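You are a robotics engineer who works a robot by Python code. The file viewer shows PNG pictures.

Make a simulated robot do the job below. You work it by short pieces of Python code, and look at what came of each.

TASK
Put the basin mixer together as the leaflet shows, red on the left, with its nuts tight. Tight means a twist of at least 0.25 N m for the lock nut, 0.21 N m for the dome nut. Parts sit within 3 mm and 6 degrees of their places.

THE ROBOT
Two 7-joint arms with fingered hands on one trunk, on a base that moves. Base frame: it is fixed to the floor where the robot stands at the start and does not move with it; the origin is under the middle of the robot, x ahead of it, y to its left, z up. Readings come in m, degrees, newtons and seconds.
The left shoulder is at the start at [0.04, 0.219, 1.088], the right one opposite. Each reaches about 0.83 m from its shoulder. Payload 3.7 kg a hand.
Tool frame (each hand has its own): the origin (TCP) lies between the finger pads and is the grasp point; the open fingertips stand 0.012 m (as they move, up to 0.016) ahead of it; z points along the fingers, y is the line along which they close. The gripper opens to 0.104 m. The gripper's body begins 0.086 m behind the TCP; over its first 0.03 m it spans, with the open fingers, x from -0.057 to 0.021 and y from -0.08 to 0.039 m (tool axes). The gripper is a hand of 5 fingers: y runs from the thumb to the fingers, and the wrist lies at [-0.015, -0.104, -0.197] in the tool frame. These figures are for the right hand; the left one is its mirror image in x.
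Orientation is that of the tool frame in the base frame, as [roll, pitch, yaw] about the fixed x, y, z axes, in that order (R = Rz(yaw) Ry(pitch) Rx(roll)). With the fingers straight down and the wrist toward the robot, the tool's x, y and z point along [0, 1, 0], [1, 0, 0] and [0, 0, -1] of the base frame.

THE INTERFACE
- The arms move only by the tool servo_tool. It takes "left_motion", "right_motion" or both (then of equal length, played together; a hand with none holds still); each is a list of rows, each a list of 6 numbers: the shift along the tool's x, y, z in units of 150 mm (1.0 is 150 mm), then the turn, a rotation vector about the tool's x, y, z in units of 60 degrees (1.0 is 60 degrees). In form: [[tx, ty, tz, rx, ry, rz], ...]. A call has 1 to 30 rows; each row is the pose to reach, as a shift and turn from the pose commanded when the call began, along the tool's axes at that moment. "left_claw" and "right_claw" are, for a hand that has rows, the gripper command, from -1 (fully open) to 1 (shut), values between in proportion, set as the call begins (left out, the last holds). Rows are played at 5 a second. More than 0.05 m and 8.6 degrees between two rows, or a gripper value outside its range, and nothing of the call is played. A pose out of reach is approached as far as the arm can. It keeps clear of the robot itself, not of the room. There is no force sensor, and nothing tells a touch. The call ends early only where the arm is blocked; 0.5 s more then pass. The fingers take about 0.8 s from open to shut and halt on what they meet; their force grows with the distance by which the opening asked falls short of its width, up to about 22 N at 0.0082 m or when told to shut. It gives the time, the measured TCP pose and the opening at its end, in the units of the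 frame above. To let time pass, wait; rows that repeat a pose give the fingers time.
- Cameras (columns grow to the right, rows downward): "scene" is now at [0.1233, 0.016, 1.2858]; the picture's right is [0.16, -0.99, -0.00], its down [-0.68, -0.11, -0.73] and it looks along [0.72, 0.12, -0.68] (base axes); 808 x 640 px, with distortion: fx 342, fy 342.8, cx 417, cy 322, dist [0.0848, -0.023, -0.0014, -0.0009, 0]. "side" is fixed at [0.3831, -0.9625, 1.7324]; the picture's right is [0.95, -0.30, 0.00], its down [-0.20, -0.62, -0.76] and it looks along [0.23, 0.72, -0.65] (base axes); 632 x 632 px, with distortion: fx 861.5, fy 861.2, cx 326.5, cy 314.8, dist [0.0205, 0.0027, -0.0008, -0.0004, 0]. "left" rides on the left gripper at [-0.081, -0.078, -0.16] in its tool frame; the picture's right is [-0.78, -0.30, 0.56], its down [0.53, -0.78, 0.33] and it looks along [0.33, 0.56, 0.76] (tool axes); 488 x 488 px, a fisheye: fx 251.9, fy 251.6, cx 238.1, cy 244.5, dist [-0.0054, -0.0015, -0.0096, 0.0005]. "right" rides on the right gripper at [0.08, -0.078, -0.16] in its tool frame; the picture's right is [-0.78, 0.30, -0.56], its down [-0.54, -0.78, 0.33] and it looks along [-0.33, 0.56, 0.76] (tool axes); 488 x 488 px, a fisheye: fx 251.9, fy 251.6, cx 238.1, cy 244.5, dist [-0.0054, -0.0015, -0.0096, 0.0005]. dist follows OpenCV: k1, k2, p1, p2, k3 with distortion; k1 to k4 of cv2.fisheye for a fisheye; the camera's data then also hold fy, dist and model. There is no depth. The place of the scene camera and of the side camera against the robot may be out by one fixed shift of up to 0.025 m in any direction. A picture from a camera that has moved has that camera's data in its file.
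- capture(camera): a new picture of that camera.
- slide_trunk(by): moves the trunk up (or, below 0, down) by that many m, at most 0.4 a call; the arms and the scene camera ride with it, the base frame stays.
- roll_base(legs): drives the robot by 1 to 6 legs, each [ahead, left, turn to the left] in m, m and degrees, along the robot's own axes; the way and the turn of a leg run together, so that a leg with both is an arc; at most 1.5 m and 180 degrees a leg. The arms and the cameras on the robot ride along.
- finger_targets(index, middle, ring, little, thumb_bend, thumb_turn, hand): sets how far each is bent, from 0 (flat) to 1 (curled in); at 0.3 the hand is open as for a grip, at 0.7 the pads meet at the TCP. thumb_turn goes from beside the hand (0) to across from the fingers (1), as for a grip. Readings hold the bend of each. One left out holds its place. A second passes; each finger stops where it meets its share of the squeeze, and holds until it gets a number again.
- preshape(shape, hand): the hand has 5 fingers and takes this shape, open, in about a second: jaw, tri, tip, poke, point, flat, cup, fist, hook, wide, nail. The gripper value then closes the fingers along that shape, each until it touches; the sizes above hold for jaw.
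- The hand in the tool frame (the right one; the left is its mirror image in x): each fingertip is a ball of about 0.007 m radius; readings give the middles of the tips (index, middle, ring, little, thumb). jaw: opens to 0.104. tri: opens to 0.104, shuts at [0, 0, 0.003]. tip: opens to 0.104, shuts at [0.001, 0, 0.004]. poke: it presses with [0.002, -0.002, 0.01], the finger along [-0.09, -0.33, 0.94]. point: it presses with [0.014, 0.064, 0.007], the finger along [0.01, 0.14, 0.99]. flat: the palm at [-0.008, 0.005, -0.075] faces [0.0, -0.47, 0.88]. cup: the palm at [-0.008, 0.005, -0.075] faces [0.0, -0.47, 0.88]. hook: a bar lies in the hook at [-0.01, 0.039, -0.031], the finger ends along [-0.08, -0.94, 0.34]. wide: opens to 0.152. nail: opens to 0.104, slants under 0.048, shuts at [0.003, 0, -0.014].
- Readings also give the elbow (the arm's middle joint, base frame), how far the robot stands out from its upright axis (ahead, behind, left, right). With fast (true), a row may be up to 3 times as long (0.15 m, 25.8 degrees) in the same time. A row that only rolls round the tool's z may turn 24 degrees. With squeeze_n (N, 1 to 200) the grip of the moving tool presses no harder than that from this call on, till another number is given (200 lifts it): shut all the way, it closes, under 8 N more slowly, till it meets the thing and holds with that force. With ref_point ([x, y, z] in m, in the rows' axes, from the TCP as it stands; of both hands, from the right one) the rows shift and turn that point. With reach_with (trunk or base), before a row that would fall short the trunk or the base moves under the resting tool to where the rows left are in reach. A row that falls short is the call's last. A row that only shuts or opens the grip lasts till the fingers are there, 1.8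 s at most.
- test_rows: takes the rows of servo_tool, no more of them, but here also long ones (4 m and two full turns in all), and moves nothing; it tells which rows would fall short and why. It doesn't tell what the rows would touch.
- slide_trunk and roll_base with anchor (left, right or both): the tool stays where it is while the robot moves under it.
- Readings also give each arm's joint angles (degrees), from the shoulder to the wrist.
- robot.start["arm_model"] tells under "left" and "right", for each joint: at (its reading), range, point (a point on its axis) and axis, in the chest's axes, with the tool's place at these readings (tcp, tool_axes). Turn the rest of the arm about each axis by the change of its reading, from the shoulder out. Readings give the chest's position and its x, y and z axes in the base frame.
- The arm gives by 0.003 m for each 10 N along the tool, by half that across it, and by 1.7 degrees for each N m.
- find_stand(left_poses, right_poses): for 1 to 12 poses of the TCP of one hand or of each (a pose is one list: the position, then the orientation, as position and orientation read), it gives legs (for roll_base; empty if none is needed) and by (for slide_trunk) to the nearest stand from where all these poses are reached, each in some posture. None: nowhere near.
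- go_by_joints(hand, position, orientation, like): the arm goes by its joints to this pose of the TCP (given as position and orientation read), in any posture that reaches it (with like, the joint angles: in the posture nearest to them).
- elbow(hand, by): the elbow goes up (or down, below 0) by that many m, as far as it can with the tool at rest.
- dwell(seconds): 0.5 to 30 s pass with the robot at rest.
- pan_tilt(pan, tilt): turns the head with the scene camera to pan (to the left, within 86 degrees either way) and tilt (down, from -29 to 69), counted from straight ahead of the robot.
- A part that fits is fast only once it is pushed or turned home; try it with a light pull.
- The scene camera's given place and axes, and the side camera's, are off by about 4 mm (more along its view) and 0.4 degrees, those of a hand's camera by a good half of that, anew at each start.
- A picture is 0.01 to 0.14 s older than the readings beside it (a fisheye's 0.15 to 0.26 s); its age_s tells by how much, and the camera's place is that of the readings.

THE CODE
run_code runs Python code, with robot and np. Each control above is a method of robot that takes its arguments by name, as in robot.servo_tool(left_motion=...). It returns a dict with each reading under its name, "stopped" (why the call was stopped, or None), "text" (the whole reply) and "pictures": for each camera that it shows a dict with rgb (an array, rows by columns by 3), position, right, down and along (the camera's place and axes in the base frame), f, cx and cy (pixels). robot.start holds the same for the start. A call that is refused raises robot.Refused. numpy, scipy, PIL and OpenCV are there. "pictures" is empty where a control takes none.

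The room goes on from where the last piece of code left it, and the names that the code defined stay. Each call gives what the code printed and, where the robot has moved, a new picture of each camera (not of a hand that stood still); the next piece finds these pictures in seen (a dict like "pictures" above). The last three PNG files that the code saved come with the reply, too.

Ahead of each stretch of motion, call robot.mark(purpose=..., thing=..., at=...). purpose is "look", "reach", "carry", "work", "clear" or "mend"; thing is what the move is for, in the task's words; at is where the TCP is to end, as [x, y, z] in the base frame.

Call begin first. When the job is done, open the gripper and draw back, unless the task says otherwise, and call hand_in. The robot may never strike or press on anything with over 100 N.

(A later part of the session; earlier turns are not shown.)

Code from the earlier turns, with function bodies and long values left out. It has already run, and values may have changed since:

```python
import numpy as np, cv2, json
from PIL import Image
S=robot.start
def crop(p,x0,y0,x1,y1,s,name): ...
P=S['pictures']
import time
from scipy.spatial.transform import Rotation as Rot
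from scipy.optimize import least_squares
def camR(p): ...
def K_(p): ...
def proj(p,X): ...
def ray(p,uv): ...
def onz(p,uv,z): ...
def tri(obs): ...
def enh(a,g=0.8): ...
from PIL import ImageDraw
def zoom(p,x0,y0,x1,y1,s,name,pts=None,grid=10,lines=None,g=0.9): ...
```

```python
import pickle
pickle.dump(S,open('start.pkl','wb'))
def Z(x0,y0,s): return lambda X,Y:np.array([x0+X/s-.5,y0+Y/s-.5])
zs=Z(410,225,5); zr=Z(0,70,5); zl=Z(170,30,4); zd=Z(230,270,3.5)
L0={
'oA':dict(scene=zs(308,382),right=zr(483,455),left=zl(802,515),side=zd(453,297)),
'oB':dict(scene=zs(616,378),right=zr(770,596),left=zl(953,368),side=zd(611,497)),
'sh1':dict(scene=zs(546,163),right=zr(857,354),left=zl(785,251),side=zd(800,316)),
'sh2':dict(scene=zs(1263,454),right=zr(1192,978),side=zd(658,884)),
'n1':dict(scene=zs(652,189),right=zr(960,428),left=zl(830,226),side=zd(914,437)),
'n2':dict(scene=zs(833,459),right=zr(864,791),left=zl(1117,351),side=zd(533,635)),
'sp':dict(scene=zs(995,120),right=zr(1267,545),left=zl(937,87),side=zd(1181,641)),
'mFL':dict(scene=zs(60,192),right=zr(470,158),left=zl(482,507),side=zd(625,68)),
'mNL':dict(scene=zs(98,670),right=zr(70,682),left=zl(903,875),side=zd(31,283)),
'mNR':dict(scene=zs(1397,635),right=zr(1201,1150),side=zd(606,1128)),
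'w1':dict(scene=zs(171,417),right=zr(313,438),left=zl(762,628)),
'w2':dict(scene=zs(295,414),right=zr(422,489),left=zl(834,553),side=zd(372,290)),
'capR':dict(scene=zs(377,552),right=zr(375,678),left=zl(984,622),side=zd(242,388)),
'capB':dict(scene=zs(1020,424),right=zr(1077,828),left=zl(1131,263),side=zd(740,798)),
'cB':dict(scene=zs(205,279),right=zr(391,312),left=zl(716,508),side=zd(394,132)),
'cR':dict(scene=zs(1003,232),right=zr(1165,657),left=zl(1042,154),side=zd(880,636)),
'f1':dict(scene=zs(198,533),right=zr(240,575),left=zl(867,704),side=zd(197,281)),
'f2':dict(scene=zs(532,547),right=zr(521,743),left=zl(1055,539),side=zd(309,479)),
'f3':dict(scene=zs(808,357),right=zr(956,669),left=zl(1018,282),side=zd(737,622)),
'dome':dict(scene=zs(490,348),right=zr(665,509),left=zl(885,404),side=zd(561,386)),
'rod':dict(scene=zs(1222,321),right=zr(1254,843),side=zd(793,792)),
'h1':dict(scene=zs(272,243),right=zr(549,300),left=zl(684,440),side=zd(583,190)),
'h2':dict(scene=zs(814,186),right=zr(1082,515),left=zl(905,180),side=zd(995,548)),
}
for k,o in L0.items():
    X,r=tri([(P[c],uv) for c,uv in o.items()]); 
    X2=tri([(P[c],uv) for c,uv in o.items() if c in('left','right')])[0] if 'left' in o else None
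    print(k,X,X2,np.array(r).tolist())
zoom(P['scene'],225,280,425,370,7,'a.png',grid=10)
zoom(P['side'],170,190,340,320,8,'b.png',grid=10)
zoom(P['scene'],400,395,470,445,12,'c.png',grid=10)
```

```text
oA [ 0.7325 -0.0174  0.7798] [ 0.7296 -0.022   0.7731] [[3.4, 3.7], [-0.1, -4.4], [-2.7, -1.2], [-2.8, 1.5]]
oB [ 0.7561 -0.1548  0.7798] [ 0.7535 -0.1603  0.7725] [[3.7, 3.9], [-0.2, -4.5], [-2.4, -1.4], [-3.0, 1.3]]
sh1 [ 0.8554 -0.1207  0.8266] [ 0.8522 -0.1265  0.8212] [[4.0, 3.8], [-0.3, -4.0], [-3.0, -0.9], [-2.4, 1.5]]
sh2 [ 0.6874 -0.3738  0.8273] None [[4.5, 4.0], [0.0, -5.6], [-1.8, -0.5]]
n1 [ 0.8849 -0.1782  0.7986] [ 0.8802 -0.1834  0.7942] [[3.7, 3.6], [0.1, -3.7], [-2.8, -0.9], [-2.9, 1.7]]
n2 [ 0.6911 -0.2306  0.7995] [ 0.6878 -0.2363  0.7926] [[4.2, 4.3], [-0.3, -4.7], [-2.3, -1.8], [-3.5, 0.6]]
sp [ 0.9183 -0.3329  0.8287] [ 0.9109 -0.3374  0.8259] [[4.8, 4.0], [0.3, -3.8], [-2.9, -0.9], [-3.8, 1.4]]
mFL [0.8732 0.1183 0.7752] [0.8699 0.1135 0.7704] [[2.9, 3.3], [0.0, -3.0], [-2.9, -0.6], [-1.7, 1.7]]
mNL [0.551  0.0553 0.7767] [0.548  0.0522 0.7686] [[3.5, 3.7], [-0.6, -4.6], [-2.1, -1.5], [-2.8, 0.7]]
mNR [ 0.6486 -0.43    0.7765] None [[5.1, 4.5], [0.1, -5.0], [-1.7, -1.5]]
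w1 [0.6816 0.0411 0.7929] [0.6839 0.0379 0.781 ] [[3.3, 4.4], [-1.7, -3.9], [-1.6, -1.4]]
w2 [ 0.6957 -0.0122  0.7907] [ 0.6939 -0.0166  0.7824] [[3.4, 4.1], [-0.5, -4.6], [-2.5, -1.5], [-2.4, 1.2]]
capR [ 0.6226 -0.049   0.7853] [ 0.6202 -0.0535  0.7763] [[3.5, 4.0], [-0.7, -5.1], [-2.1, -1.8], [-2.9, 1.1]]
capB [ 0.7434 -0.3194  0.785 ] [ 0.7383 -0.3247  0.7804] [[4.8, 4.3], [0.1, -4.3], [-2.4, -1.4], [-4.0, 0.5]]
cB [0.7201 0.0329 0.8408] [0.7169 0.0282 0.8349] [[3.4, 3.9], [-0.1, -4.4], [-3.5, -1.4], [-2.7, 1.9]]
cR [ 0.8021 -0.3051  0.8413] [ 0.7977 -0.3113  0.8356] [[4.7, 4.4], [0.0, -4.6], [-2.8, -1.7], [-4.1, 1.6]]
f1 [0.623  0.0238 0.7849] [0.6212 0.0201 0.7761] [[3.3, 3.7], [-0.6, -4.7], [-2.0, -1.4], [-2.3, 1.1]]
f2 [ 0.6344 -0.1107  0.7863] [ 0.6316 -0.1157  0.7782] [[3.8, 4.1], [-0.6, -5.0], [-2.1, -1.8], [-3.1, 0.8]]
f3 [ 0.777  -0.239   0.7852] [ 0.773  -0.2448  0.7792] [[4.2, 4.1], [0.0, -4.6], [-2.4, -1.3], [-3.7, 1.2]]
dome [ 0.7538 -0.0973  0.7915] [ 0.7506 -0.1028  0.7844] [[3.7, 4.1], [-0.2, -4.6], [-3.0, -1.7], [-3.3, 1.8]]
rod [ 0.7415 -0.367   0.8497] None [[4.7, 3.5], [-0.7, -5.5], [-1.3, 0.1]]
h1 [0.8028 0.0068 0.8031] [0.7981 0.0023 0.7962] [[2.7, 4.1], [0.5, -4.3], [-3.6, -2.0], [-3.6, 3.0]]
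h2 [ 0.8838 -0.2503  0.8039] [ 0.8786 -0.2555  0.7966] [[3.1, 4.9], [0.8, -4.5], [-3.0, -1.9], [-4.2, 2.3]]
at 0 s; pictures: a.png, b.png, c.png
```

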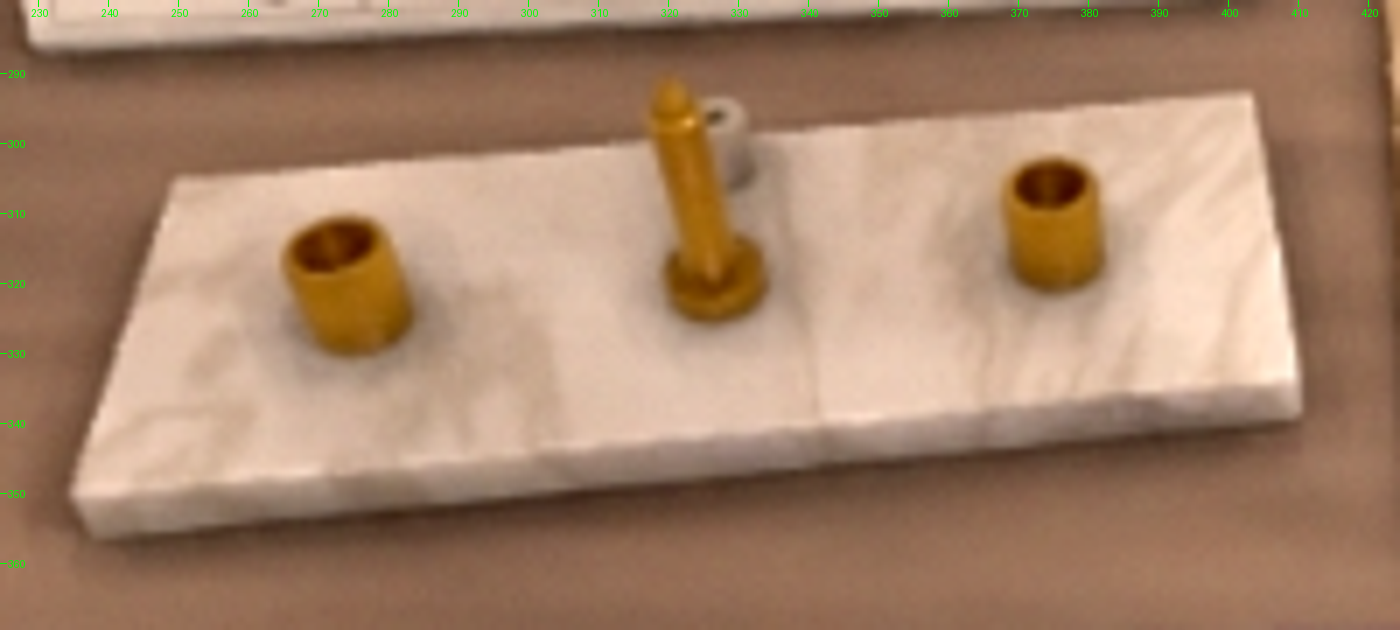

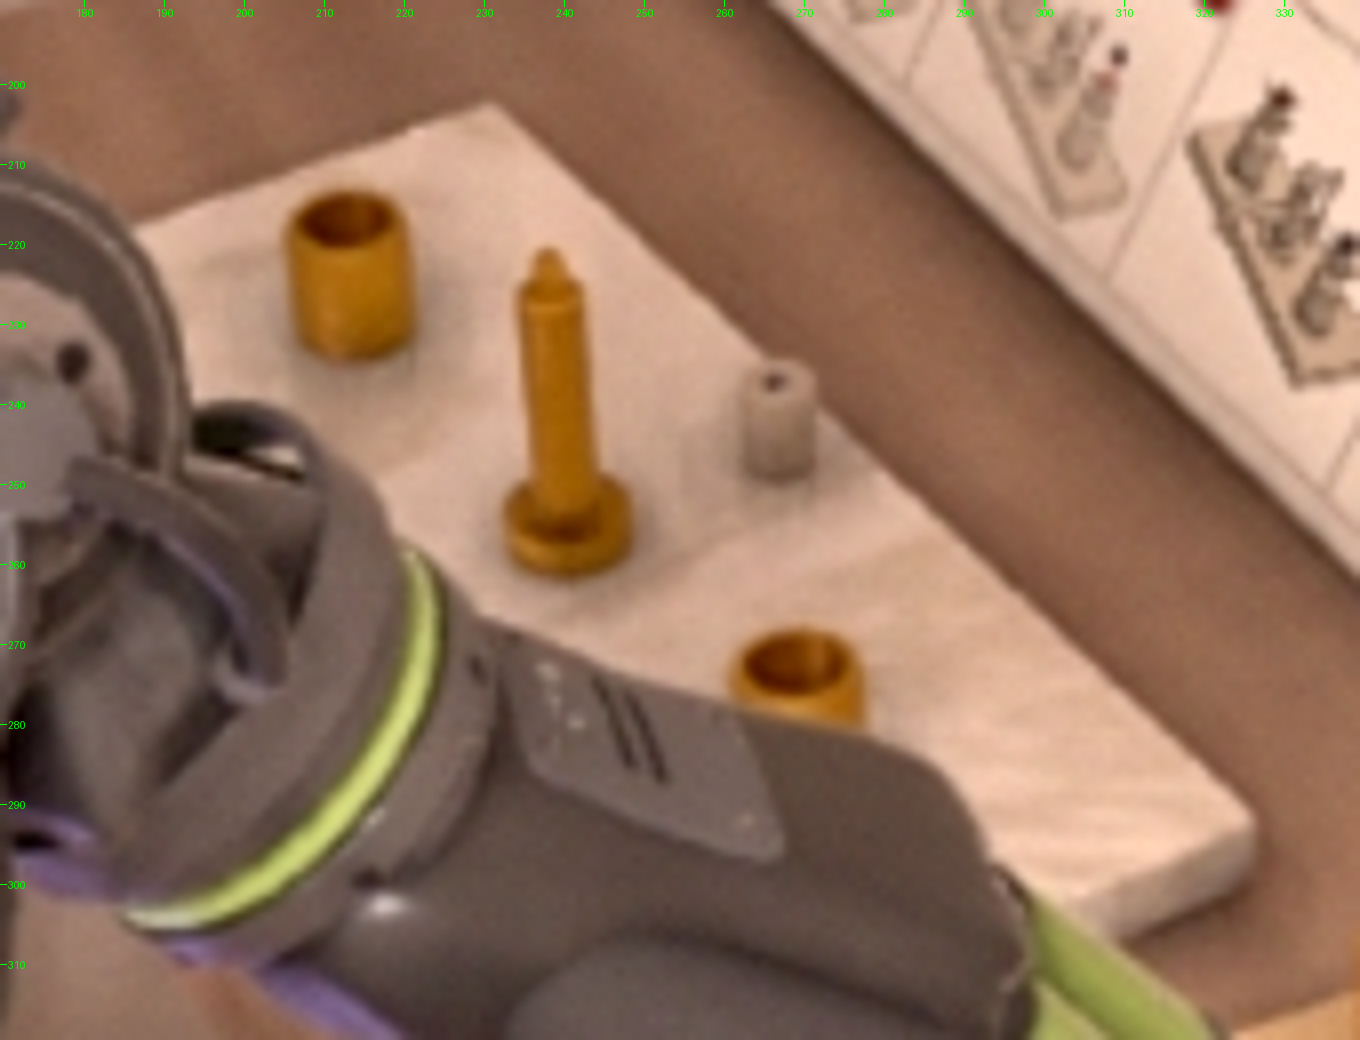

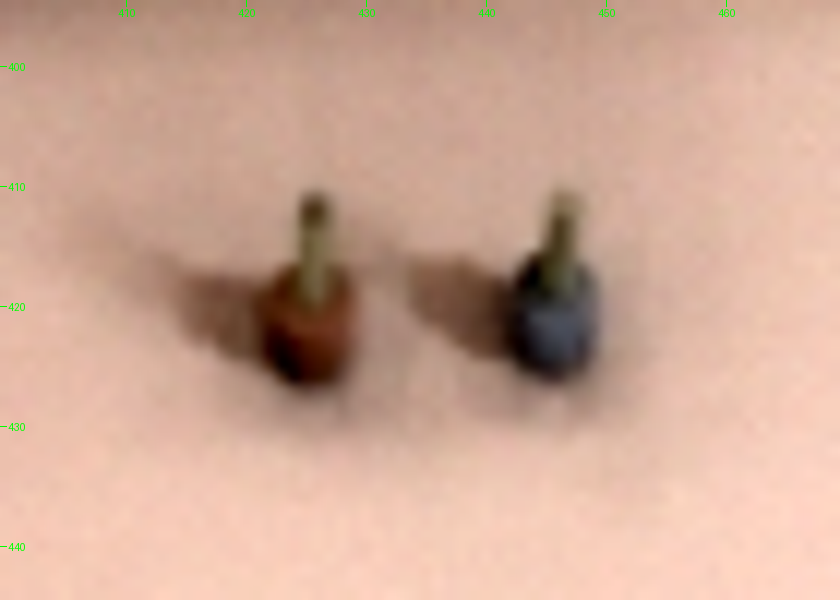

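```python
z2=Z(225,280,7); z3=Z(170,190,8)
L0.update({
'vL':dict(scene=z2(333,246),side=z3(346,219)),
'vR':dict(scene=z2(1050,183),left=zl(545,843),side=z3(797,665),right=zr(30,309)),
'post':dict(scene=z2(672,86),left=zl(342,988),side=z3(547,257)),
'guide':dict(scene=z2(716,116),left=zl(330,933),side=z3(775,381)),
'dFR':dict(scene=z2(1253,93),left=zl(561,677),side=z3(1256,818),right=zr(233,272)),
'dNR':dict(scene=z2(1299,377),left=zl(757,830),right=zr(82,520)),
'dFL':dict(scene=z2(174,177),side=z3(492,101)),
})
def corr(p,d):
    q=dict(p); R=camR(p); R2=R@Rot.from_rotvec(d[3:6]).as_matrix()
    q['position']=np.asarray(p['position'])+R@d[:3]; q['right'],q['down'],q['along']=R2.T; return q
names=list(L0); X0=np.array([tri([(P[c],uv) for c,uv in L0[k].items()])[0] for k in names])
cams=['scene','side','left','right']
def res(x):
    D=x[:24].reshape(4,6); X=x[24:].reshape(-1,3); Q={c:corr(P[c],D[i]) for i,c in enumerate(cams)}
    r=[]
    for k,Xk in zip(names,X):
        for c,uv in L0[k].items(): r+=list((proj(Q[c],Xk)-uv)/0.4)
    for i,c in enumerate(cams):
        r+=list(D[i,:3]/(0.015 if i<2 else 0.002))+list(D[i,3:]/np.radians(0.3 if i<2 else 0.2))
    return np.array(r)
s=least_squares(res,np.r_[np.zeros(24),X0.ravel()],loss='soft_l1')
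D0=s.x[:24].reshape(4,6); W=dict(zip(names,s.x[24:].reshape(-1,3)))
for i,c in enumerate(cams): print(c,camR(P[c])@D0[i,:3],np.degrees(D0[i,3:]))
print(np.std(s.fun))
for k in names: print(k,W[k])
Q={c:corr(P[c],D0[i]) for i,c in enumerate(cams)}
sc=Q['scene']
for n,uv in dict(tNL=(142,377),tNR=(705,362),tFR=(598,235),leafBL=(229,286),leafBR=(405,278)).items(): print(n,onz(sc,uv,0.765))
print('leaf TR',tri([(sc,(398,145)),(Q['side'],(447,134)),(Q['left'],(191,88))]))
print('leaf BR',tri([(sc,(405,278)),(Q['side'],(366,287)),(Q['left'],(292,181))]))
print('leaf TL',tri([(sc,(203,146)),(Q['side'],(316,44))]))
print('rail',tri([(sc,(428,75)),(Q['side'],(475,80)),(Q['left'],(168,31))]))
for uv in [(240,590),(30,606),(275,500),(570,502),(412,604)]: print(uv,onz(sc,uv,0.0))
```

```text
scene [-0.012  -0.0073 -0.0048] [-0.2734  0.3271  0.232 ]
side [-0.0072 -0.0059 -0.0123] [ 0.11    0.0156 -0.0686]
left [-0.      0.      0.0002] [-0.1415  0.0057 -0.0499]
right [0.0003 0.0002 0.    ] [ 0.0819  0.1081 -0.0049]
0.7531844496701401
oA [ 0.731  -0.0218  0.7716]
oB [ 0.7543 -0.1604  0.772 ]
sh1 [ 0.8528 -0.1259  0.8203]
sh2 [ 0.6821 -0.382   0.8202]
n1 [ 0.8825 -0.1837  0.7922]
n2 [ 0.6893 -0.2371  0.7911]
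sp [ 0.916  -0.3391  0.8223]
mFL [0.8703 0.1141 0.7692]
mNL [0.5493 0.0523 0.7656]
mNR [ 0.6432 -0.4385  0.7686]
w1 [0.6846 0.0379 0.7811]
w2 [ 0.6941 -0.0165  0.7822]
capR [ 0.6209 -0.0536  0.7758]
capB [ 0.7416 -0.3265  0.777 ]
cB [0.7183 0.0287 0.8335]
cR [ 0.8002 -0.3117  0.8347]
f1 [0.6213 0.02   0.7754]
f2 [ 0.6327 -0.116   0.7769]
f3 [ 0.7753 -0.2452  0.7776]
dome [ 0.7523 -0.1024  0.7838]
rod [ 0.7357 -0.3745  0.843 ]
h1 [0.8006 0.0019 0.7969]
h2 [ 0.8818 -0.2571  0.799 ]
vL [0.5792 0.3774 0.8091]
vR [0.6372 0.181  0.8097]
post [0.6062 0.2765 0.8587]
guide [0.6614 0.2944 0.8023]
dFR [0.7261 0.1356 0.7809]
dNR [0.6005 0.098  0.7765]
dFL [0.6314 0.4632 0.7787]
tNL [0.4295 0.5596 0.765 ]
tNR [ 0.6235 -0.4594  0.765 ]
tFR [ 1.089  -0.3698  0.765 ]
leafBL [0.7025 0.556  0.765 ]
leafBR [0.8033 0.1466 0.765 ]
leaf TR (array([0.9487, 0.1828, 1.0253]), [array([-0.3, -0.3]), array([ 0.2, -1. ]), array([1.1, 0.3])])
leaf BR (array([0.8034, 0.1459, 0.7656]), [array([ 0.3, -0.2]), array([ 0.4, -0.5]), array([0.3, 0.7])])
leaf TL (array([0.8471, 0.5873, 1.025 ]), [array([0.2, 0.3]), array([-0. , -0.3])])
rail (array([0.9567, 0.1242, 1.1497]), [array([-3.4,  0.1]), array([ 0.6, -4. ]), array([ 5.3, -1.3])])
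(240, 590) [0.2522 0.5486 0.    ]
(30, 606) [0.1435 1.1026 0.    ]
(275, 500) [0.4904 0.5619 0.    ]
(570, 502) [ 0.6401 -0.4418  0.    ]
(412, 604) [0.2912 0.05   0.    ]
at 0 s; pictures: none, as the robot has not moved
```

```python
def rectify(p,O,ex,ey,w,h):
    gx,gy=np.meshgrid(np.linspace(0,1,w),np.linspace(0,1,h))
    X=O+gx[...,None]*ex+gy[...,None]*ey
    uv=proj(p,X).astype(np.float32)
    return cv2.remap(p['rgb'],uv[...,0],uv[...,1],cv2.INTER_LANCZOS4)
TL=np.array([0.8471,0.5873,1.025]);TR=np.array([0.9487,0.1828,1.0253]);BR=np.array([0.8034,0.1459,0.7656])
Image.fromarray(enh(rectify(Q['side'],TL,TR-TL,BR-TR,1500,1080),1.2)).save('a.png')
zoom(P['scene'],0,250,330,640,3,'b.png',grid=50)
AM=S['arm_model']
def fk(hand,q,full=False):
    m=AM[hand]; R=np.eye(3); t=np.zeros(3); pts=[]; axs=[]
    for i in range(7):
        p=np.array(m['point'][i]); a=np.array(m['axis'][i]); a=a/np.linalg.norm(a)
        pts.append(R@p+t); axs.append(R@a)
        Ri=Rot.from_rotvec(a*np.radians(q[i]-m['at'][i])).as_matrix()
        t=R@(p-Ri@p)+t; R=R@Ri
    X=R@np.array(m['tcp'])+t; Rt=R@np.array(m['tool_axes']).T
    return (X,Rt,np.array(pts),np.array(axs)) if full else (X,Rt)
def Ryaw(a):  # fingers down, hand heading a (deg)
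    return Rot.from_euler('xyz',[180,0,90+a],degrees=True).as_matrix()
def ik(hand,X,R,q0=None,it=60):
    m=AM[hand]; rg=np.array(m['range']); q=np.array(m['at'] if q0 is None else q0,float)
    for _ in range(it):
        x,r,pts,axs=fk(hand,q,True)
        e=np.r_[X-x,0.3*Rot.from_matrix(R@r.T).as_rotvec()]
        if np.linalg.norm(e)<2e-4: break
        J=np.vstack([np.cross(axs,x-pts).T,0.3*axs.T])
        dq=J.T@np.linalg.solve(J@J.T+4e-4*np.eye(6),e)
        dq*=min(1,0.3/np.abs(dq).max())
        q=np.clip(q+np.degrees(dq),rg[:,0]+2,rg[:,1]-2)
    return q,np.linalg.norm(e)
def tochest(X,R,base,zc=1.0876):
    Rb=Rot.from_euler('z',base[2],degrees=True).as_matrix()
    return Rb.T@(X-np.array([base[0],base[1],zc])),Rb.T@R
ph=np.radians(11); uu=np.array([np.cos(ph),np.sin(ph)]); vv=np.array([-np.sin(ph),np.cos(ph)])
b=0.2*uu-0.04*vv; base=(b[0],b[1],11); print(base)
for hand in('right','left'):
  for k in ['vL','post','vR','guide','f1','f2','f3','oA','oB','sp','dome','cB','cR','rod','w1','w2','n1','n2','sh1','sh2','h1','h2','capR','capB']:
    ok=[]
    for a in range(-90,130,15):
        q,e=ik(hand,*tochest(W[k],Ryaw(a),base),it=40)
        if e<1e-3: ok.append(a)
    print(hand,k,ok)
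```

```text
(np.float64(0.2039577965045946), np.float64(-0.0011032882625975973), 11)
right vL []
right post [15, 30, 45, 60, 75, 90, 105, 120]
right vR [0, 15, 30, 45, 60, 75, 90, 105, 120]
right guide [15, 30, 45, 60, 75, 90, 105]
right f1 [0, 15, 30, 45, 60, 75, 90, 105, 120]
right f2 [-15, 0, 15, 30, 45, 60, 75, 90, 105, 120]
right f3 [-60, -45, -30, -15, 0, 15, 30, 45, 60, 75, 90, 105, 120]
right oA [-30, -15, 0, 15, 30, 45, 60, 75, 90, 105, 120]
right oB [-45, -30, -15, 0, 15, 30, 45, 60, 75, 90, 105, 120]
right sp [-75, -60, -45, -30, -15, 0, 15, 30]
right dome [-30, -15, 0, 15, 30, 45, 60, 75, 90, 105, 120]
right cB [-15, 0, 15, 30, 45, 60, 75, 90, 105, 120]
right cR [-60, -45, -30, -15, 0, 15, 30, 45, 60, 75, 90, 105]
right rod [-60, -45, -30, -15, 0, 15, 30, 45, 60, 75, 90, 105]
right w1 [-15, 0, 15, 30, 45, 60, 75, 90, 105, 120]
right w2 [-15, 0, 15, 30, 45, 60, 75, 90, 105, 120]
right n1 [-90, -75, -60, -45, -30, -15, 0, 15, 30, 45, 60, 75]
right n2 [-30, -15, 0, 15, 30, 45, 60, 75, 90, 105, 120]
right sh1 [-60, -45, -30, -15, 0, 15, 30, 45, 60, 75, 90]
right sh2 [-60, -45, -30, -15, 0, 15, 30, 45, 60, 75, 90, 105, 120]
right h1 [-45, -30, -15, 0, 15, 30, 45, 60, 75, 90, 105, 120]
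right h2 [-90, -75, -60, -45, -30, -15, 0, 15, 30, 45, 60]
right capR [0, 15, 30, 45, 60, 75, 90, 105, 120]
right capB [-60, -45, -30, -15, 0, 15, 30, 45, 60, 75, 90, 105, 120]
left vL [-90, -75, -60, -45, -30, -15, 0, 15, 30, 45, 60]
left post [-90, -75, -60, -45, -30, -15, 0, 15, 30, 90, 105]
left vR [-90, -75, -60, -45, -30, -15, 0, 15, 30]
left guide [-90, -75, -60, -45, -30, -15, 0, 15, 30, 45]
left f1 [-90, -75, -60, -45, -30, -15, 0, 15]
left f2 [-90, -75, -60, -45, -30, -15, 0, 15]
left f3 []
left oA [-90, -75, -60, -45, -30, -15, 0, 15, 30, 45]
left oB []
left sp []
left dome [-75, -60, -45, -30, -15, 0]
left cB [-90, -75, -60, -45, -30, -15, 0, 15, 30]
left cR []
left rod []
left w1 [-90, -75, -60, -45, -30, -15, 0, 15, 30]
left w2 [-90, -75, -60, -45, -30, -15, 0, 15, 30, 45]
left n1 []
left n2 []
left sh1 []
left sh2 []
left h1 [-75, -60, -45, -30, -15, 0, 15, 30]
left h2 []
left capR [-90, -75, -60, -45, -30, -15, 0, 15]
left capB []
at 0 s; pictures: a.png, b.png
```

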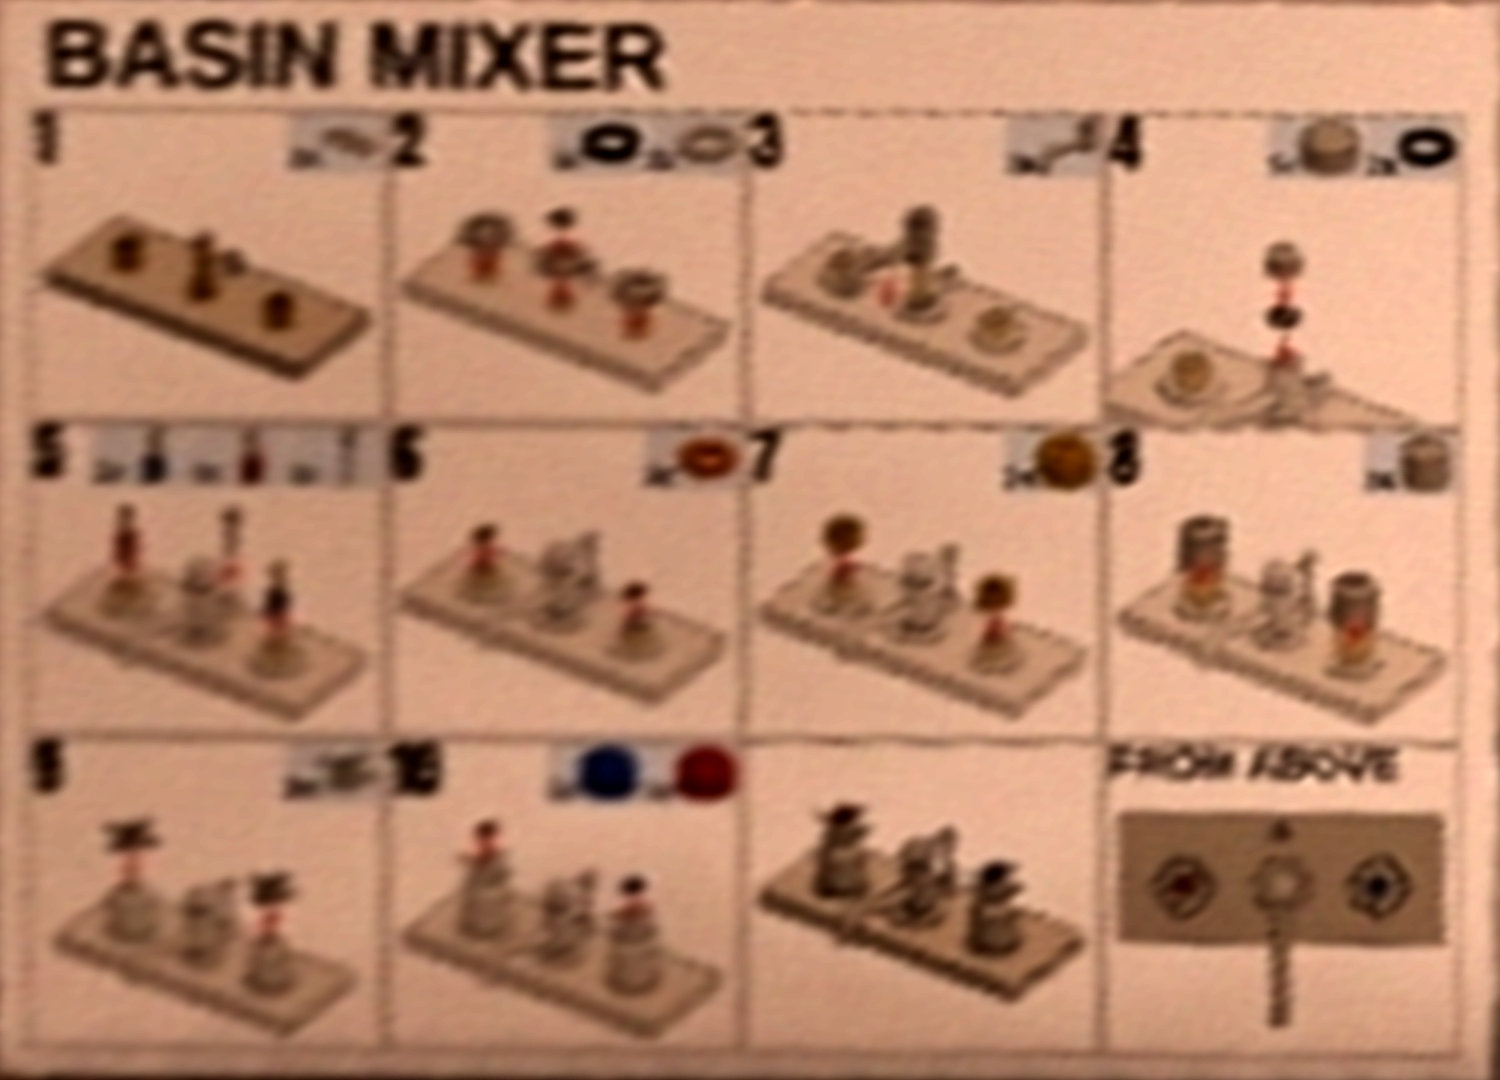

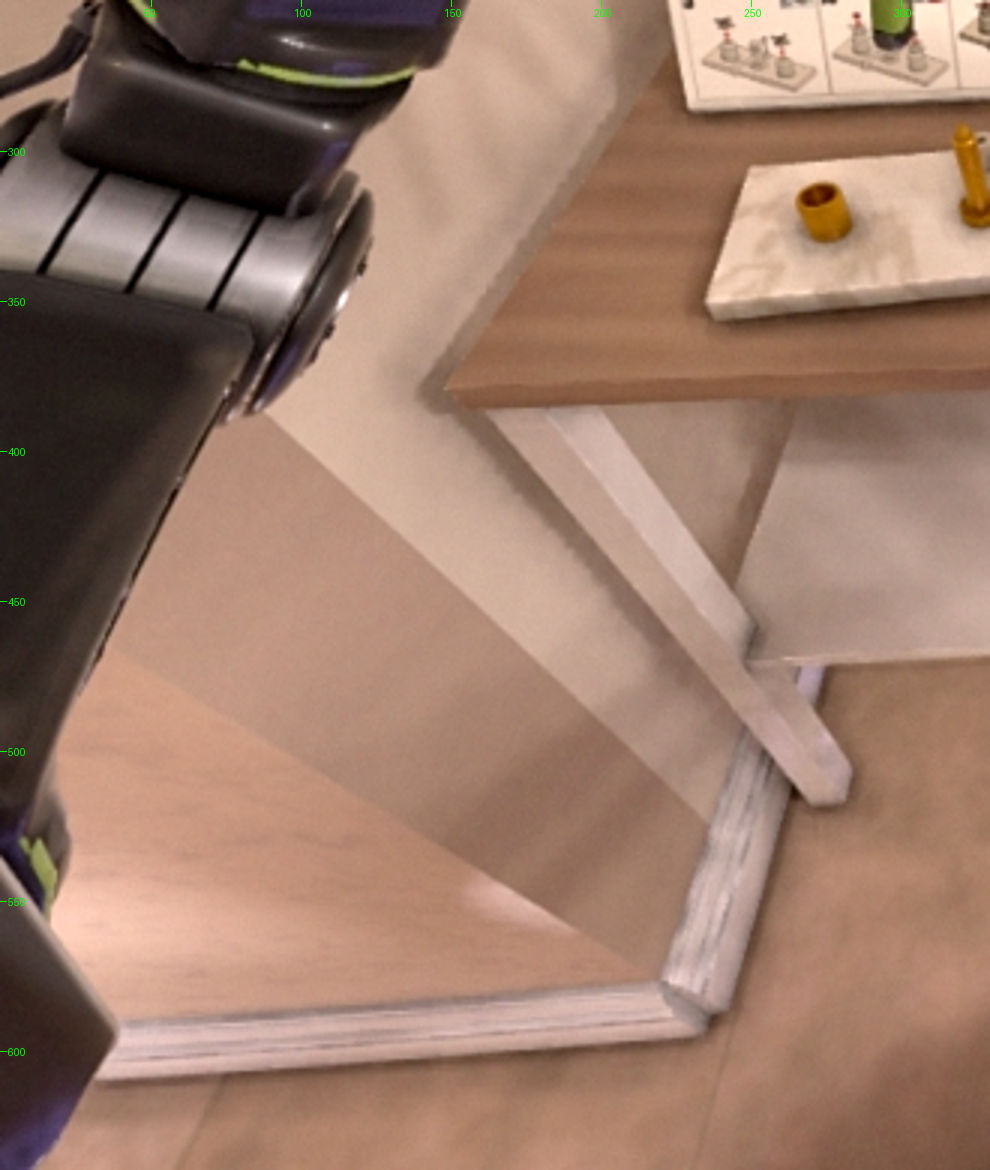

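```python
def yaws(hand,X,base,zc=1.0876,rng=range(-60,150,10)):
    ok=[];q0=None
    for a in rng:
        q,e=ik(hand,*tochest(X,Ryaw(a),base,zc),q0=q0,it=30)
        if e<1e-3: ok.append(a); q0=q
    return (min(ok),max(ok),len(ok)) if ok else None
t=time.time()
for (u,v,h,zc) in [(0.21,-0.03,25,1.0876),(0.21,-0.03,35,1.0876),(0.21,0.0,25,1.0876),(0.21,0.0,25,1.02),(0.24,0.0,25,1.04),(0.21,0.02,30,1.04)]:
    b=u*uu+v*vv; base=(b[0],b[1],h)
    print(u,v,h,zc,[(k,yaws('right',W[k]+[0,0,dz],base,zc)) for k,dz in [('vL',0),('vL',0.12),('post',0),('vR',0),('sp',0),('sh2',0),('h2',0),('f1',0)]],time.time()-t)
# base outline from the scene picture
for uv in [(350,638),(360,620),(410,604),(450,610),(475,625),(487,639)]: print(uv,onz(sc,uv,0.25),onz(sc,uv,0.35))
print(tri([(sc,(410,604)),(Q['left'],(465,340))]))
print(onz(sc,(255,470),0.2),onz(sc,(600,461),0.2))
```

```text
0.21 -0.03 25 1.0876 [('vL', (20, 140, 13)), ('vL', (20, 140, 13)), ('post', (20, 140, 13)), ('vR', (10, 140, 14)), ('sp', (-60, 60, 13)), ('sh2', (-60, 140, 21)), ('h2', (-60, 100, 17)), ('f1', (10, 140, 14))] 1.5630578994750977
0.21 -0.03 35 1.0876 [('vL', (0, 140, 15)), ('vL', (20, 140, 13)), ('post', (30, 140, 12)), ('vR', (20, 140, 13)), ('sp', (-60, 70, 14)), ('sh2', (-60, 140, 21)), ('h2', (-60, 110, 18)), ('f1', (50, 140, 10))] 3.034973382949829
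0.21 0.0 25 1.0876 [('vL', (0, 140, 15)), ('vL', (20, 140, 13)), ('post', (20, 140, 13)), ('vR', (10, 140, 14)), ('sp', (-60, 50, 12)), ('sh2', (-60, 140, 21)), ('h2', (-60, 90, 16)), ('f1', (0, 140, 15))] 4.588545560836792
0.21 0.0 25 1.02 [('vL', (10, 140, 14)), ('vL', (20, 140, 13)), ('post', (30, 140, 12)), ('vR', (30, 140, 12)), ('sp', (-60, 50, 12)), ('sh2', (-50, 100, 16)), ('h2', (-60, 90, 16)), ('f1', (40, 140, 11))] 7.015239715576172
0.24 0.0 25 1.04 [('vL', (10, 140, 14)), ('vL', (30, 140, 12)), ('post', (30, 140, 12)), ('vR', (30, 140, 12)), ('sp', (-60, 60, 13)), ('sh2', (-50, 110, 17)), ('h2', (-60, 110, 18)), ('f1', (60, 140, 9))] 9.252107858657837
0.21 0.02 30 1.04 [('vL', (20, 140, 13)), ('vL', (30, 140, 12)), ('post', (30, 140, 12)), ('vR', (30, 140, 12)), ('sp', (-60, 50, 12)), ('sh2', (-50, 100, 16)), ('h2', (-60, 90, 16)), ('f1', (60, 140, 9))] 11.6998770236969
(350, 638) [0.1823 0.1654 0.25  ] [0.1754 0.1502 0.35  ]
(360, 620) [0.2128 0.1521 0.25  ] [0.2029 0.1382 0.35  ]
(410, 604) [0.2554 0.0464 0.25  ] [0.2414 0.0428 0.35  ]
(450, 610) [ 0.2594 -0.045   0.25  ] [ 0.2451 -0.0398  0.35  ]
(475, 625) [ 0.2438 -0.1015  0.25  ] [ 0.2309 -0.0908  0.35  ]
(487, 639) [ 0.226  -0.1276  0.25  ] [ 0.2149 -0.1144  0.35  ]
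(array([ 0.2584, -0.0042,  0.497 ]), [array([ 26.1, -22.7]), array([-7.9, 20.8])])
[0.5037 0.5758 0.2   ] [ 0.6977 -0.4846  0.2   ]
at 0 s; pictures: none, as the robot has not moved
```

```python
def poseR(o): return Rot.from_euler('xyz',o,degrees=True).as_matrix()
CT={}
for h in('left','right'):
    Rt=poseR(S[h+'_orientation']); CT[h]=(Rt.T@(P[h]['position']-np.array(S[h+'_position'])),Rt.T@camR(P[h])); print(CT[h])
b=0.21*uu-0.03*vv; BASE=(b[0],b[1],27.0); print(BASE)
Rb=Rot.from_euler('z',BASE[2],degrees=True).as_matrix(); Cb=np.array([BASE[0],BASE[1],1.0876])
def UV(X): X=np.asarray(X); return np.stack([X[...,:2]@uu,X[...,:2]@vv,X[...,2]],-1)
def armworld(hand,q,Rb=Rb,Cb=Cb):
    x,r,pts,axs=fk(hand,q,True); return Rb@x+Cb,Rb@r,pts@Rb.T+Cb
def spheres(hand,q,Rb=Rb,Cb=Cb):
    x,r,pts=armworld(hand,q,Rb,Cb); m=1 if hand=='right' else -1
    T=np.array([[0,0.06,0,.015],[-.04,.06,-.01,.015],[0,-.06,0,.015],[-.015,.04,-.06,.035],[0,-.04,-.06,.02],[-.015,-.02,-.11,.05],[-.015,-.07,-.155,.045],[.08,-.085,-.17,.035]]); T[:,0]*=m
    out=[np.r_[r@t[:3]+x,t[3]] for t in T]
    out+=[np.r_[pts[5],.065],np.r_[pts[3],.08],np.r_[(pts[3]+pts[5])/2,.065],np.r_[(pts[3]+pts[1])/2,.07]]
    return np.array(out)
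RS=[]
for k in('vL','post'):
  for a in (30,60,90,120):
    for dz in (0,0.1):
        q,e=ik('right',*tochest(W[k]+[0,0,dz],Ryaw(a),BASE)); RS.append(spheres('right',q))
RS=np.vstack(RS)
TG=np.array([W['vL']+[0,0,-.02],W['vL']+[0,0,.09],W['vR']+[0,0,-.02],W['vR']+[0,0,.09]])
rg=np.array(AM['left']['range']); qs=np.array(AM['left']['at'])
def cost(q,pr=False):
    x,r,pts=armworld('left',q); c=r@CT['left'][0]+x; Rc=r@CT['left'][1]
    d=(TG-c); dist=np.linalg.norm(d,axis=1); dc=(d/dist[:,None])@Rc
    ang=np.degrees(np.arccos(dc[:,2])); free=(dc[:,0]-0.6*dc[:,1])
    sp=spheres('left',q); U=UV(sp[:,:3])
    wall=np.hypot(np.maximum(0.33-U[:,0],0),np.maximum(0.49-U[:,1],0))-sp[:,3]
    tab=np.hypot(np.maximum(0.528-U[:,0],0),np.maximum(U[:,2]-0.78,0))-sp[:,3]
    dr=(np.linalg.norm(sp[:,None,:3]-RS[None,:,:3],axis=2)-sp[:,None,3]-RS[None,:,3]).min()
    ch=(sp[:-1,:3]-Cb)@Rb; body=(np.hypot(ch[:,0],ch[:,1])-0.19-sp[:-1,3]).min()
    az=np.degrees(np.arctan2(d[0,1],d[0,0]))
    if pr: print('cam',UV(c),'dist',dist,'ang',ang,'free',free,'az',az,'wall',wall.min(),'tab',tab.min(),'right',dr,'body',body)
    h=lambda v:np.maximum(v,0)
    return np.r_[dist.mean()*6,(c[2]-0.90)*8,h(az+25)/25,h(ang-47)/2,h(0.25-free)*20,h(0.04-wall.min())*200,h(0.03-tab.min())*200,h(0.05-dr)*200,h(-body)*100,(q-qs)/150]
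rs=np.random.RandomState(0); sols=[]
for i in range(8):
    q0=np.clip(np.array([0,20,0,100,30,-50,0])+rs.randn(7)*35,rg[:,0]+11,rg[:,1]-11)
    s=least_squares(cost,q0,bounds=(rg[:,0]+10,rg[:,1]-10),max_nfev=60,diff_step=1e-3); sols.append((s.cost,s.x))
sols.sort(key=lambda t:t[0])
for c,q in sols[:5]:
    x,r,pts=armworld('left',q); print(round(c,2),q.round(0),UV(x),Rot.from_matrix(r).as_euler('xyz',degrees=True),'elb',UV(pts[3])); cost(q,True)
```

```text
(array([-0.08  , -0.0759, -0.1603]), array([[-0.776 ,  0.5346,  0.3347],
       [-0.2951, -0.7767,  0.5564],
       [ 0.5574,  0.333 ,  0.7605]]))
(array([ 0.08  , -0.0779, -0.1596]), array([[-0.7753, -0.5352, -0.3353],
       [ 0.2952, -0.7764,  0.5568],
       [-0.5584,  0.3327,  0.7599]]))
(np.float64(0.21186597838530577), np.float64(0.010621073525644488), 27.0)
3.28 [ -18.   70.  -23.  124.  -22.   29. -123.] [0.4751 0.1856 0.8639] [ -61.2499    6.3416 -134.0826] elb [0.0871 0.4697 0.9709]
cam [0.44   0.3769 0.8623] dist [0.2435 0.2351 0.3958 0.3909] ang [43.2488 47.1388 18.1659 23.4277] free [0.7353 0.8284 0.3539 0.3986] az -19.23905016609073 wall 0.06477323747188946 tab 0.029718560893674542 right 0.049617745148059875 body 0.10243933456100886
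26.36 [ 51.  21.   6. 109.  56. -99.  -9.] [0.6609 0.3152 1.0652] [152.1224   0.6015  79.7247] elb [0.3875 0.3692 0.9189]
cam [0.5    0.2933 1.1723] dist [0.4095 0.309  0.4777 0.3952] ang [45.4824 38.6325 50.4097 49.0997] free [0.2677 0.2748 0.7116 0.7977] az -2.3133787299188597 wall 0.027511608963782186 tab 0.11762701856558357 right 0.022171868267727088 body 0.16690754737974128
32.36 [  71.   26.   -5.   92.   66. -104.  -84.] [0.6972 0.3539 1.1413] [-166.8922  -53.8908   10.3288] elb [0.415  0.3979 1.0121]
cam [0.5105 0.3936 1.1788] dist [0.432  0.3361 0.5364 0.4628] ang [52.8804 45.8248 48.5029 44.7064] free [0.9294 0.8298 0.7661 0.6231] az -34.769465101745354 wall 0.012134863095310644 tab 0.17814471777708946 right 0.032917203640149856 body 0.20441942377058214
55.37 [-28.  34.  11. 116.  95. -18.  28.] [0.5386 0.3439 0.8081] [-147.3252   80.7193 -178.7423] elb [0.0369 0.3372 0.8483]
cam [0.3841 0.3934 0.9155] dist [0.3155 0.2896 0.4536 0.4361] ang [19.965  32.7542 42.9976 50.2722] free [0.0989 0.4948 0.1584 0.4218] az -16.48181810154513 wall 0.025525666626481577 tab -0.015 right 0.05340781800354662 body 0.13593771251851255
86.74 [-14.  38. -19. 108.  97.  -8.  31.] [0.5773 0.2251 0.7482] [-103.0815   74.4215 -145.341 ] elb [0.0929 0.361  0.836 ]
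cam [0.444  0.3184 0.8548] dist [0.2154 0.2098 0.346  0.3428] ang [14.1142 43.4548 33.0944 47.1028] free [0.2758 0.8021 0.2489 0.5689] az -5.553934670898908 wall 0.10375190914349425 tab -0.035 right 0.0496945411068737 body 0.1169402284346624
at 0 s; pictures: none, as the robot has not moved
```

```python
df=np.array([np.cos(np.radians(16.45)),np.sin(np.radians(16.45)),0])
RS=np.vstack([RS]+[np.r_[np.array([0.608,0.279,z])-t*df,0.03] for t in(0.05,0.1,0.15) for z in(0.81,0.86,0.91)])
def cost(q,pr=False):
    x,r,pts=armworld('left',q); c=r@CT['left'][0]+x; Rc=r@CT['left'][1]
    d=(TG-c); dist=np.linalg.norm(d,axis=1); dc=(d/dist[:,None])@Rc
    ang=np.degrees(np.arccos(dc[:,2])); free=(dc[:,0]-0.6*dc[:,1])
    sp=spheres('left',q); U=UV(sp[:,:3])
    wall=np.hypot(np.maximum(0.33-U[:,0],0),np.maximum(0.49-U[:,1],0))-sp[:,3]
    tab=np.hypot(np.maximum(0.528-U[:,0],0),np.maximum(U[:,2]-0.77,0))-sp[:,3]
    dr=(np.linalg.norm(sp[:,None,:3]-RS[None,:,:3],axis=2)-sp[:,None,3]-RS[None,:,3]).min()
    ch=(sp[:-1,:3]-Cb)@Rb; body=(np.hypot(ch[:,0],ch[:,1])-0.19-sp[:-1,3]).min()
    az=np.degrees(np.arctan2(d[0,1],d[0,0]))
    if pr: print('   cam',UV(c),'dist',dist,'ang',ang.round(),'free',free.round(2),'az %.0f wall %.3f tab %.3f right %.3f body %.3f'%(az,wall.min(),tab.min(),dr,body))
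    h=lambda v:np.maximum(v,0)
    return np.r_[h(dist.mean()-0.25)*12,(c[2]-0.95)*10,h(az+22)/15,h(ang-48)/2,h(0.2-free)*20,h(0.04-wall.min())*200,h(0.025-tab.min())*200,h(0.05-dr)*200,h(-body)*100,(q-qs)/150]
sols=[]; t=time.time()
for i in range(30):
    q0=np.clip(np.array([-10,40,0,110,30,0,-30])+rs.randn(7)*[25,20,30,15,60,40,70],rg[:,0]+11,rg[:,1]-11)
    s=least_squares(cost,q0,bounds=(rg[:,0]+10,rg[:,1]-10),max_nfev=60,diff_step=1e-3); sols.append((s.cost,s.x))
sols.sort(key=lambda t:t[0]); print(time.time()-t)
for c,q in sols[:8]:
    x,r,pts=armworld('left',q); print(round(c,2),q.round(0),UV(x),Rot.from_matrix(r).as_euler('xyz',degrees=True).round(),'elb',UV(pts[3])); cost(q,True)
```

```text
8.984779357910156
1.42 [-35.  71.  -5. 124. 132. -25.  46.] [0.4516 0.218  0.8117] [ -84.   39. -147.] elb [0.0608 0.4665 0.9901]
   cam [0.4134 0.3826 0.9082] dist [0.2843 0.2583 0.426  0.4093] ang [34. 48. 23. 36.] free [0.56 0.87 0.42 0.6 ] az -17 wall 0.040 tab 0.025 right 0.050 body 0.110
2.29 [ -34.   70.   -3.  125.  -57.   27. -112.] [0.4605 0.2209 0.8174] [ -82.   27. -142.] elb [0.0596 0.464  0.9847]
   cam [0.4246 0.393  0.9007] dist [0.2771 0.2536 0.4257 0.411 ] ang [34. 48. 22. 36.] free [0.62 0.85 0.39 0.51] az -21 wall 0.040 tab 0.025 right 0.050 body 0.127
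2.31 [ -32.   74.   -9.  125.  -45.   23. -121.] [0.4613 0.2211 0.816 ] [ -81.   26. -140.] elb [0.0726 0.4754 1.0018]
   cam [0.424  0.3951 0.8947] dist [0.2762 0.2553 0.4262 0.4131] ang [34. 48. 22. 35.] free [0.63 0.85 0.38 0.49] az -21 wall 0.040 tab 0.025 right 0.050 body 0.129
2.41 [-39.  54.   9. 126.  56.  -4.  49.] [0.5117 0.3206 0.8218] [150.  57. 112.] elb [0.0182 0.4112 0.9315]
   cam [0.361  0.3311 0.9444] dist [0.3276 0.292  0.4347 0.4087] ang [15. 26. 42. 48.] free [0.19 0.51 0.5  0.74] az -3 wall 0.040 tab 0.025 right 0.050 body 0.162
2.47 [-39.  55.   8. 125.  53.  -1.  51.] [0.5106 0.3206 0.8188] [147.  55. 109.] elb [0.0194 0.4159 0.9369]
   cam [0.3569 0.3288 0.9378] dist [0.3276 0.2944 0.4338 0.4095] ang [15. 26. 42. 48.] free [0.19 0.5  0.52 0.76] az -3 wall 0.039 tab 0.025 right 0.050 body 0.159
2.49 [ -13.   79.  -30.  124.  -36.   19. -101.] [0.4812 0.2243 0.8087] [ -78.    0. -129.] elb [0.1011 0.4888 1.0154]
   cam [0.4314 0.4075 0.8511] dist [0.2633 0.2604 0.4237 0.422 ] ang [35. 49. 20. 33.] free [0.65 0.62 0.26 0.24] az -24 wall 0.039 tab 0.024 right 0.049 body 0.127
3.92 [-40.  53.   8. 124.  37.   6.  -7.] [0.5133 0.3569 0.8051] [132. -15.  92.] elb [0.0148 0.4082 0.9309]
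   cam [0.3316 0.2933 0.8333] dist [0.3139 0.3176 0.4074 0.4105] ang [19. 21. 48. 48.] free [0.38 0.24 0.84 0.73] az 5 wall 0.040 tab 0.038 right 0.050 body 0.118
4.21 [-39.  58.   3. 122.  55.  15. -25.] [0.5172 0.3558 0.8059] [128. -16.  93.] elb [0.0248 0.4241 0.9437]
   cam [0.3338 0.2929 0.8216] dist [0.3102 0.3181 0.4044 0.4106] ang [20. 20. 48. 47.] free [0.39 0.25 0.85 0.74] az 5 wall 0.040 tab 0.031 right 0.048 body 0.118
at 0 s; pictures: none, as the robot has not moved
```

```python
LOG=[]
def keep(r,tag=''):
    r['tag']=tag; LOG.append(r); 
    if r.get('stopped'): print('STOPPED',r['stopped'])
    return r
qL=sols[0][1].copy()
for f in np.linspace(0,1,11):
    q=qs+(qL-qs)*f; sp=spheres('left',q,np.eye(3),np.array([0,0,1.0876])); U=UV(sp[:,:3])
    wall=np.hypot(np.maximum(0.34-U[:,0],0),np.maximum(0.49-U[:,1],0))-sp[:,3]
    tab=np.hypot(np.maximum(0.528-U[:,0],0),np.maximum(U[:,2]-0.87,0))-sp[:,3]
    print(round(f,1),wall.min().round(3),tab.min().round(3),sp[9,:3],fk('left',q)[0])
robot.mark(purpose='look',thing='free room for the left elbow',at=S['left_position'])
r=keep(robot.pan_tilt(pan=70,tilt=45),'lookleft'); print(r['text']); print(r['pictures'].keys())
```

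```text
0.0 0.074 0.148 [0.2924 0.3994 1.0272] [ 0.4995  0.2129 -0.042 ]
0.1 0.053 0.094 [0.2663 0.4154 0.9866] [ 0.4864  0.1974 -0.1032]
0.2 0.036 0.035 [0.2336 0.4306 0.954 ] [ 0.4624  0.1819 -0.1534]
0.3 0.03 -0.01 [0.1965 0.4449 0.9304] [ 0.4323  0.1677 -0.1913]
0.4 0.041 0.009 [0.1573 0.4585 0.9163] [ 0.4006  0.1561 -0.217 ]
0.5 0.063 0.033 [0.1183 0.4711 0.9117] [ 0.3711  0.148  -0.2326]
0.6 0.073 0.061 [0.0819 0.4827 0.9158] [ 0.3465  0.1442 -0.241 ]
0.7 0.073 0.085 [0.0499 0.4933 0.9274] [ 0.3281  0.1448 -0.246 ]
0.8 0.08 0.105 [0.0239 0.5028 0.945 ] [ 0.3156  0.1499 -0.2514]
0.9 0.092 0.124 [0.0049 0.5112 0.9666] [ 0.3074  0.1591 -0.2606]
1.0 0.104 0.135 [-0.0065  0.5184  0.9901] [ 0.3006  0.1718 -0.2759]
time_s: 1.7
left_position: [0.5031, 0.2127, 1.042]
left_orientation: [-179.9, 0.0, 90.0]
left_grip_width: 0.1036
left_shape: jaw
left_bend: [0.3, 0.3, 0.3, 0.3, 0.3, 0.97]
left_fingertips: [[-0.0061, 0.0572, 0.0028], [0.0112, 0.0595, 0.0039], [0.0277, 0.0602, 0.0006], [0.0424, 0.0564, -0.0193], [-0.0003, -0.0591, 0.002]]
left_joint angles: [72.8, 36.5, -33.9, 108.6, 52.9, -114.4, 42.4]
left_elbow: [0.2925, 0.3977, 1.0275]
right_position: [0.5153, -0.2742, 1.052]
right_orientation: [-179.7, -0.1, 90.0]
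right_grip_width: 0.1038
right_shape: jaw
right_bend: [0.3, 0.3, 0.3, 0.3, 0.3, 0.97]
right_fingertips: [[0.0061, 0.0581, 0.0026], [-0.011, 0.0596, 0.0046], [-0.0283, 0.0587, -0.0001], [-0.0424, 0.0568, -0.0192], [-0.0004, -0.0588, 0.0018]]
right_joint angles: [71.0, 41.4, -27.7, 103.4, 53.6, -112.3, 32.2]
right_elbow: [0.28, -0.4208, 1.0243]
trunk travel left (down, up): [-0.325, 0.146]
robot x, y, heading: [-0.0009, -0.0017, -0.1]
stands out: [0.592, 0.386, 0.477, 0.501]
chest position: [0.0026, 0.0004, 1.0876]
chest axes: [[1.0, 0.0, -0.0021], [0.0, 1.0, 0.0002], [0.0021, -0.0002, 1.0]]
head pan, tilt: [70.0, 45.1]
dict_keys([])
at 2 s; pictures: scene, side
```

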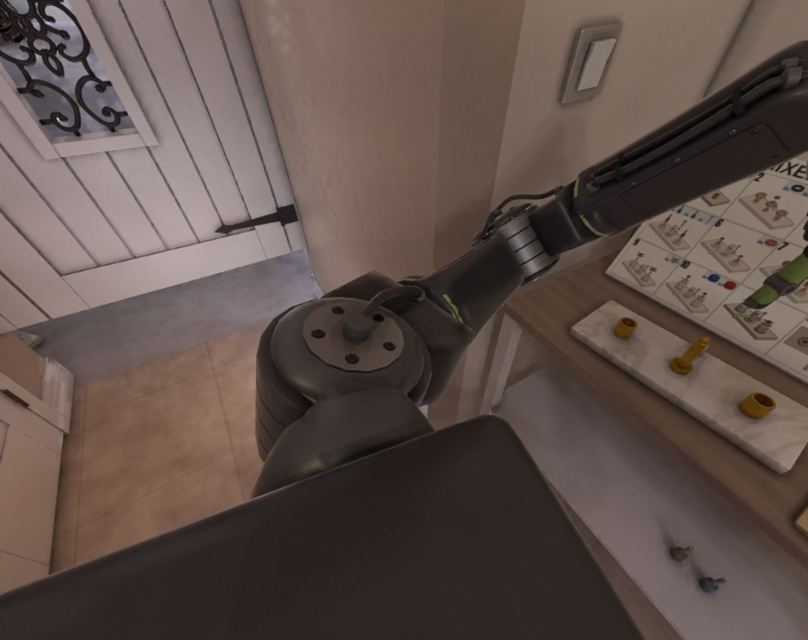

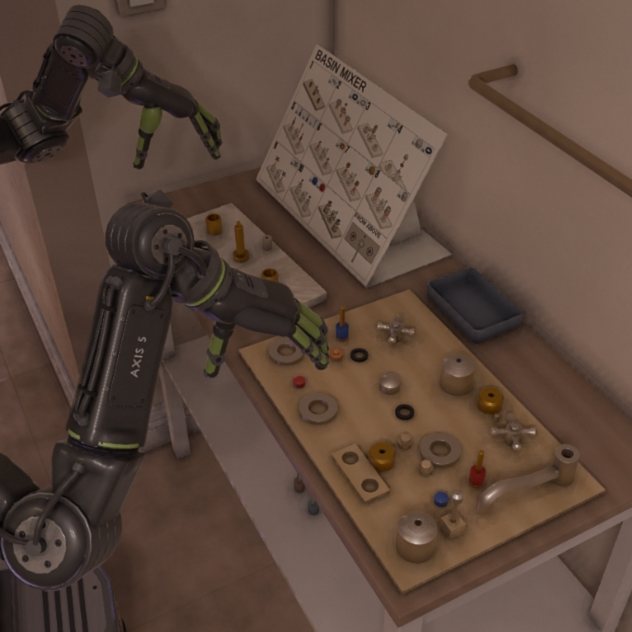

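```python
s2=corr(seen['scene'],np.r_[camR(seen['scene']).T@np.array([-0.012,-0.0073,-0.0048]),0,0,0])
d1=ray(s2,(437,200)); d2=ray(sc,(35,467)); d3=ray(Q['side'],(48,330))
A=np.array([d1[:2],-d3[:2]]).T; t=np.linalg.solve(A,Q['side']['position'][:2]-s2['position'][:2]); print('corner',UV(s2['position']+t[0]*d1))
print('switch',UV(tri([(s2,(565,103)),(Q['side'],(120,16))])[0]))
x,r_=fk('left',qL); pos=x+np.array([0.0026,0.0004,1.0876]); ori=Rot.from_matrix(r_).as_euler('xyz',degrees=True); print(pos,ori)
robot.mark(purpose='clear',thing='left arm away from the wall, its camera on the deck',at=pos.tolist())
r=keep(robot.go_by_joints(hand='left',position=pos.tolist(),orientation=ori.tolist(),like=qL.tolist()),'leftpark'); print(r['text'])
```

```text
corner [0.3206 0.4555 1.0561]
switch [0.5908 0.5031 1.1184]
[0.3032 0.1722 0.8117] [ -84.2779   38.7061 -174.3467]
time_s: 6.4
left_position: [0.3027, 0.1722, 0.8108]
left_orientation: [-84.5, 39.0, -174.8]
left_grip_width: 0.1036
left_shape: jaw
left_bend: [0.3, 0.3, 0.3, 0.3, 0.3, 0.97]
left_fingertips: [[-0.0061, 0.0572, 0.0028], [0.0112, 0.0595, 0.0039], [0.0277, 0.0602, 0.0006], [0.0424, 0.0564, -0.0193], [-0.0003, -0.0591, 0.002]]
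left_joint angles: [-35.9, 69.8, -3.1, 124.5, 129.3, -25.8, 47.5]
left_elbow: [-0.0063, 0.5153, 0.9838]
right_position: [0.5164, -0.2721, 1.0522]
right_orientation: [-179.8, -0.1, 90.1]
right_grip_width: 0.1038
right_shape: jaw
right_bend: [0.3, 0.3, 0.3, 0.3, 0.3, 0.97]
right_fingertips: [[0.0061, 0.0581, 0.0026], [-0.011, 0.0596, 0.0046], [-0.0283, 0.0587, -0.0001], [-0.0424, 0.0568, -0.0192], [-0.0004, -0.0588, 0.0018]]
right_joint angles: [71.3, 41.2, -27.9, 103.1, 53.6, -112.3, 32.2]
right_elbow: [0.2751, -0.4241, 1.0272]
trunk travel left (down, up): [-0.325, 0.146]
robot x, y, heading: [-0.0009, -0.0017, -0.1]
stands out: [0.592, 0.388, 0.594, 0.499]
chest position: [0.0004, -0.0004, 1.0856]
chest axes: [[1.0, 0.0, -0.0006], [0.0, 1.0, -0.0005], [0.0006, 0.0005, 1.0]]
head pan, tilt: [70.0, 45.1]
at 6 s; pictures: scene, left, side
```

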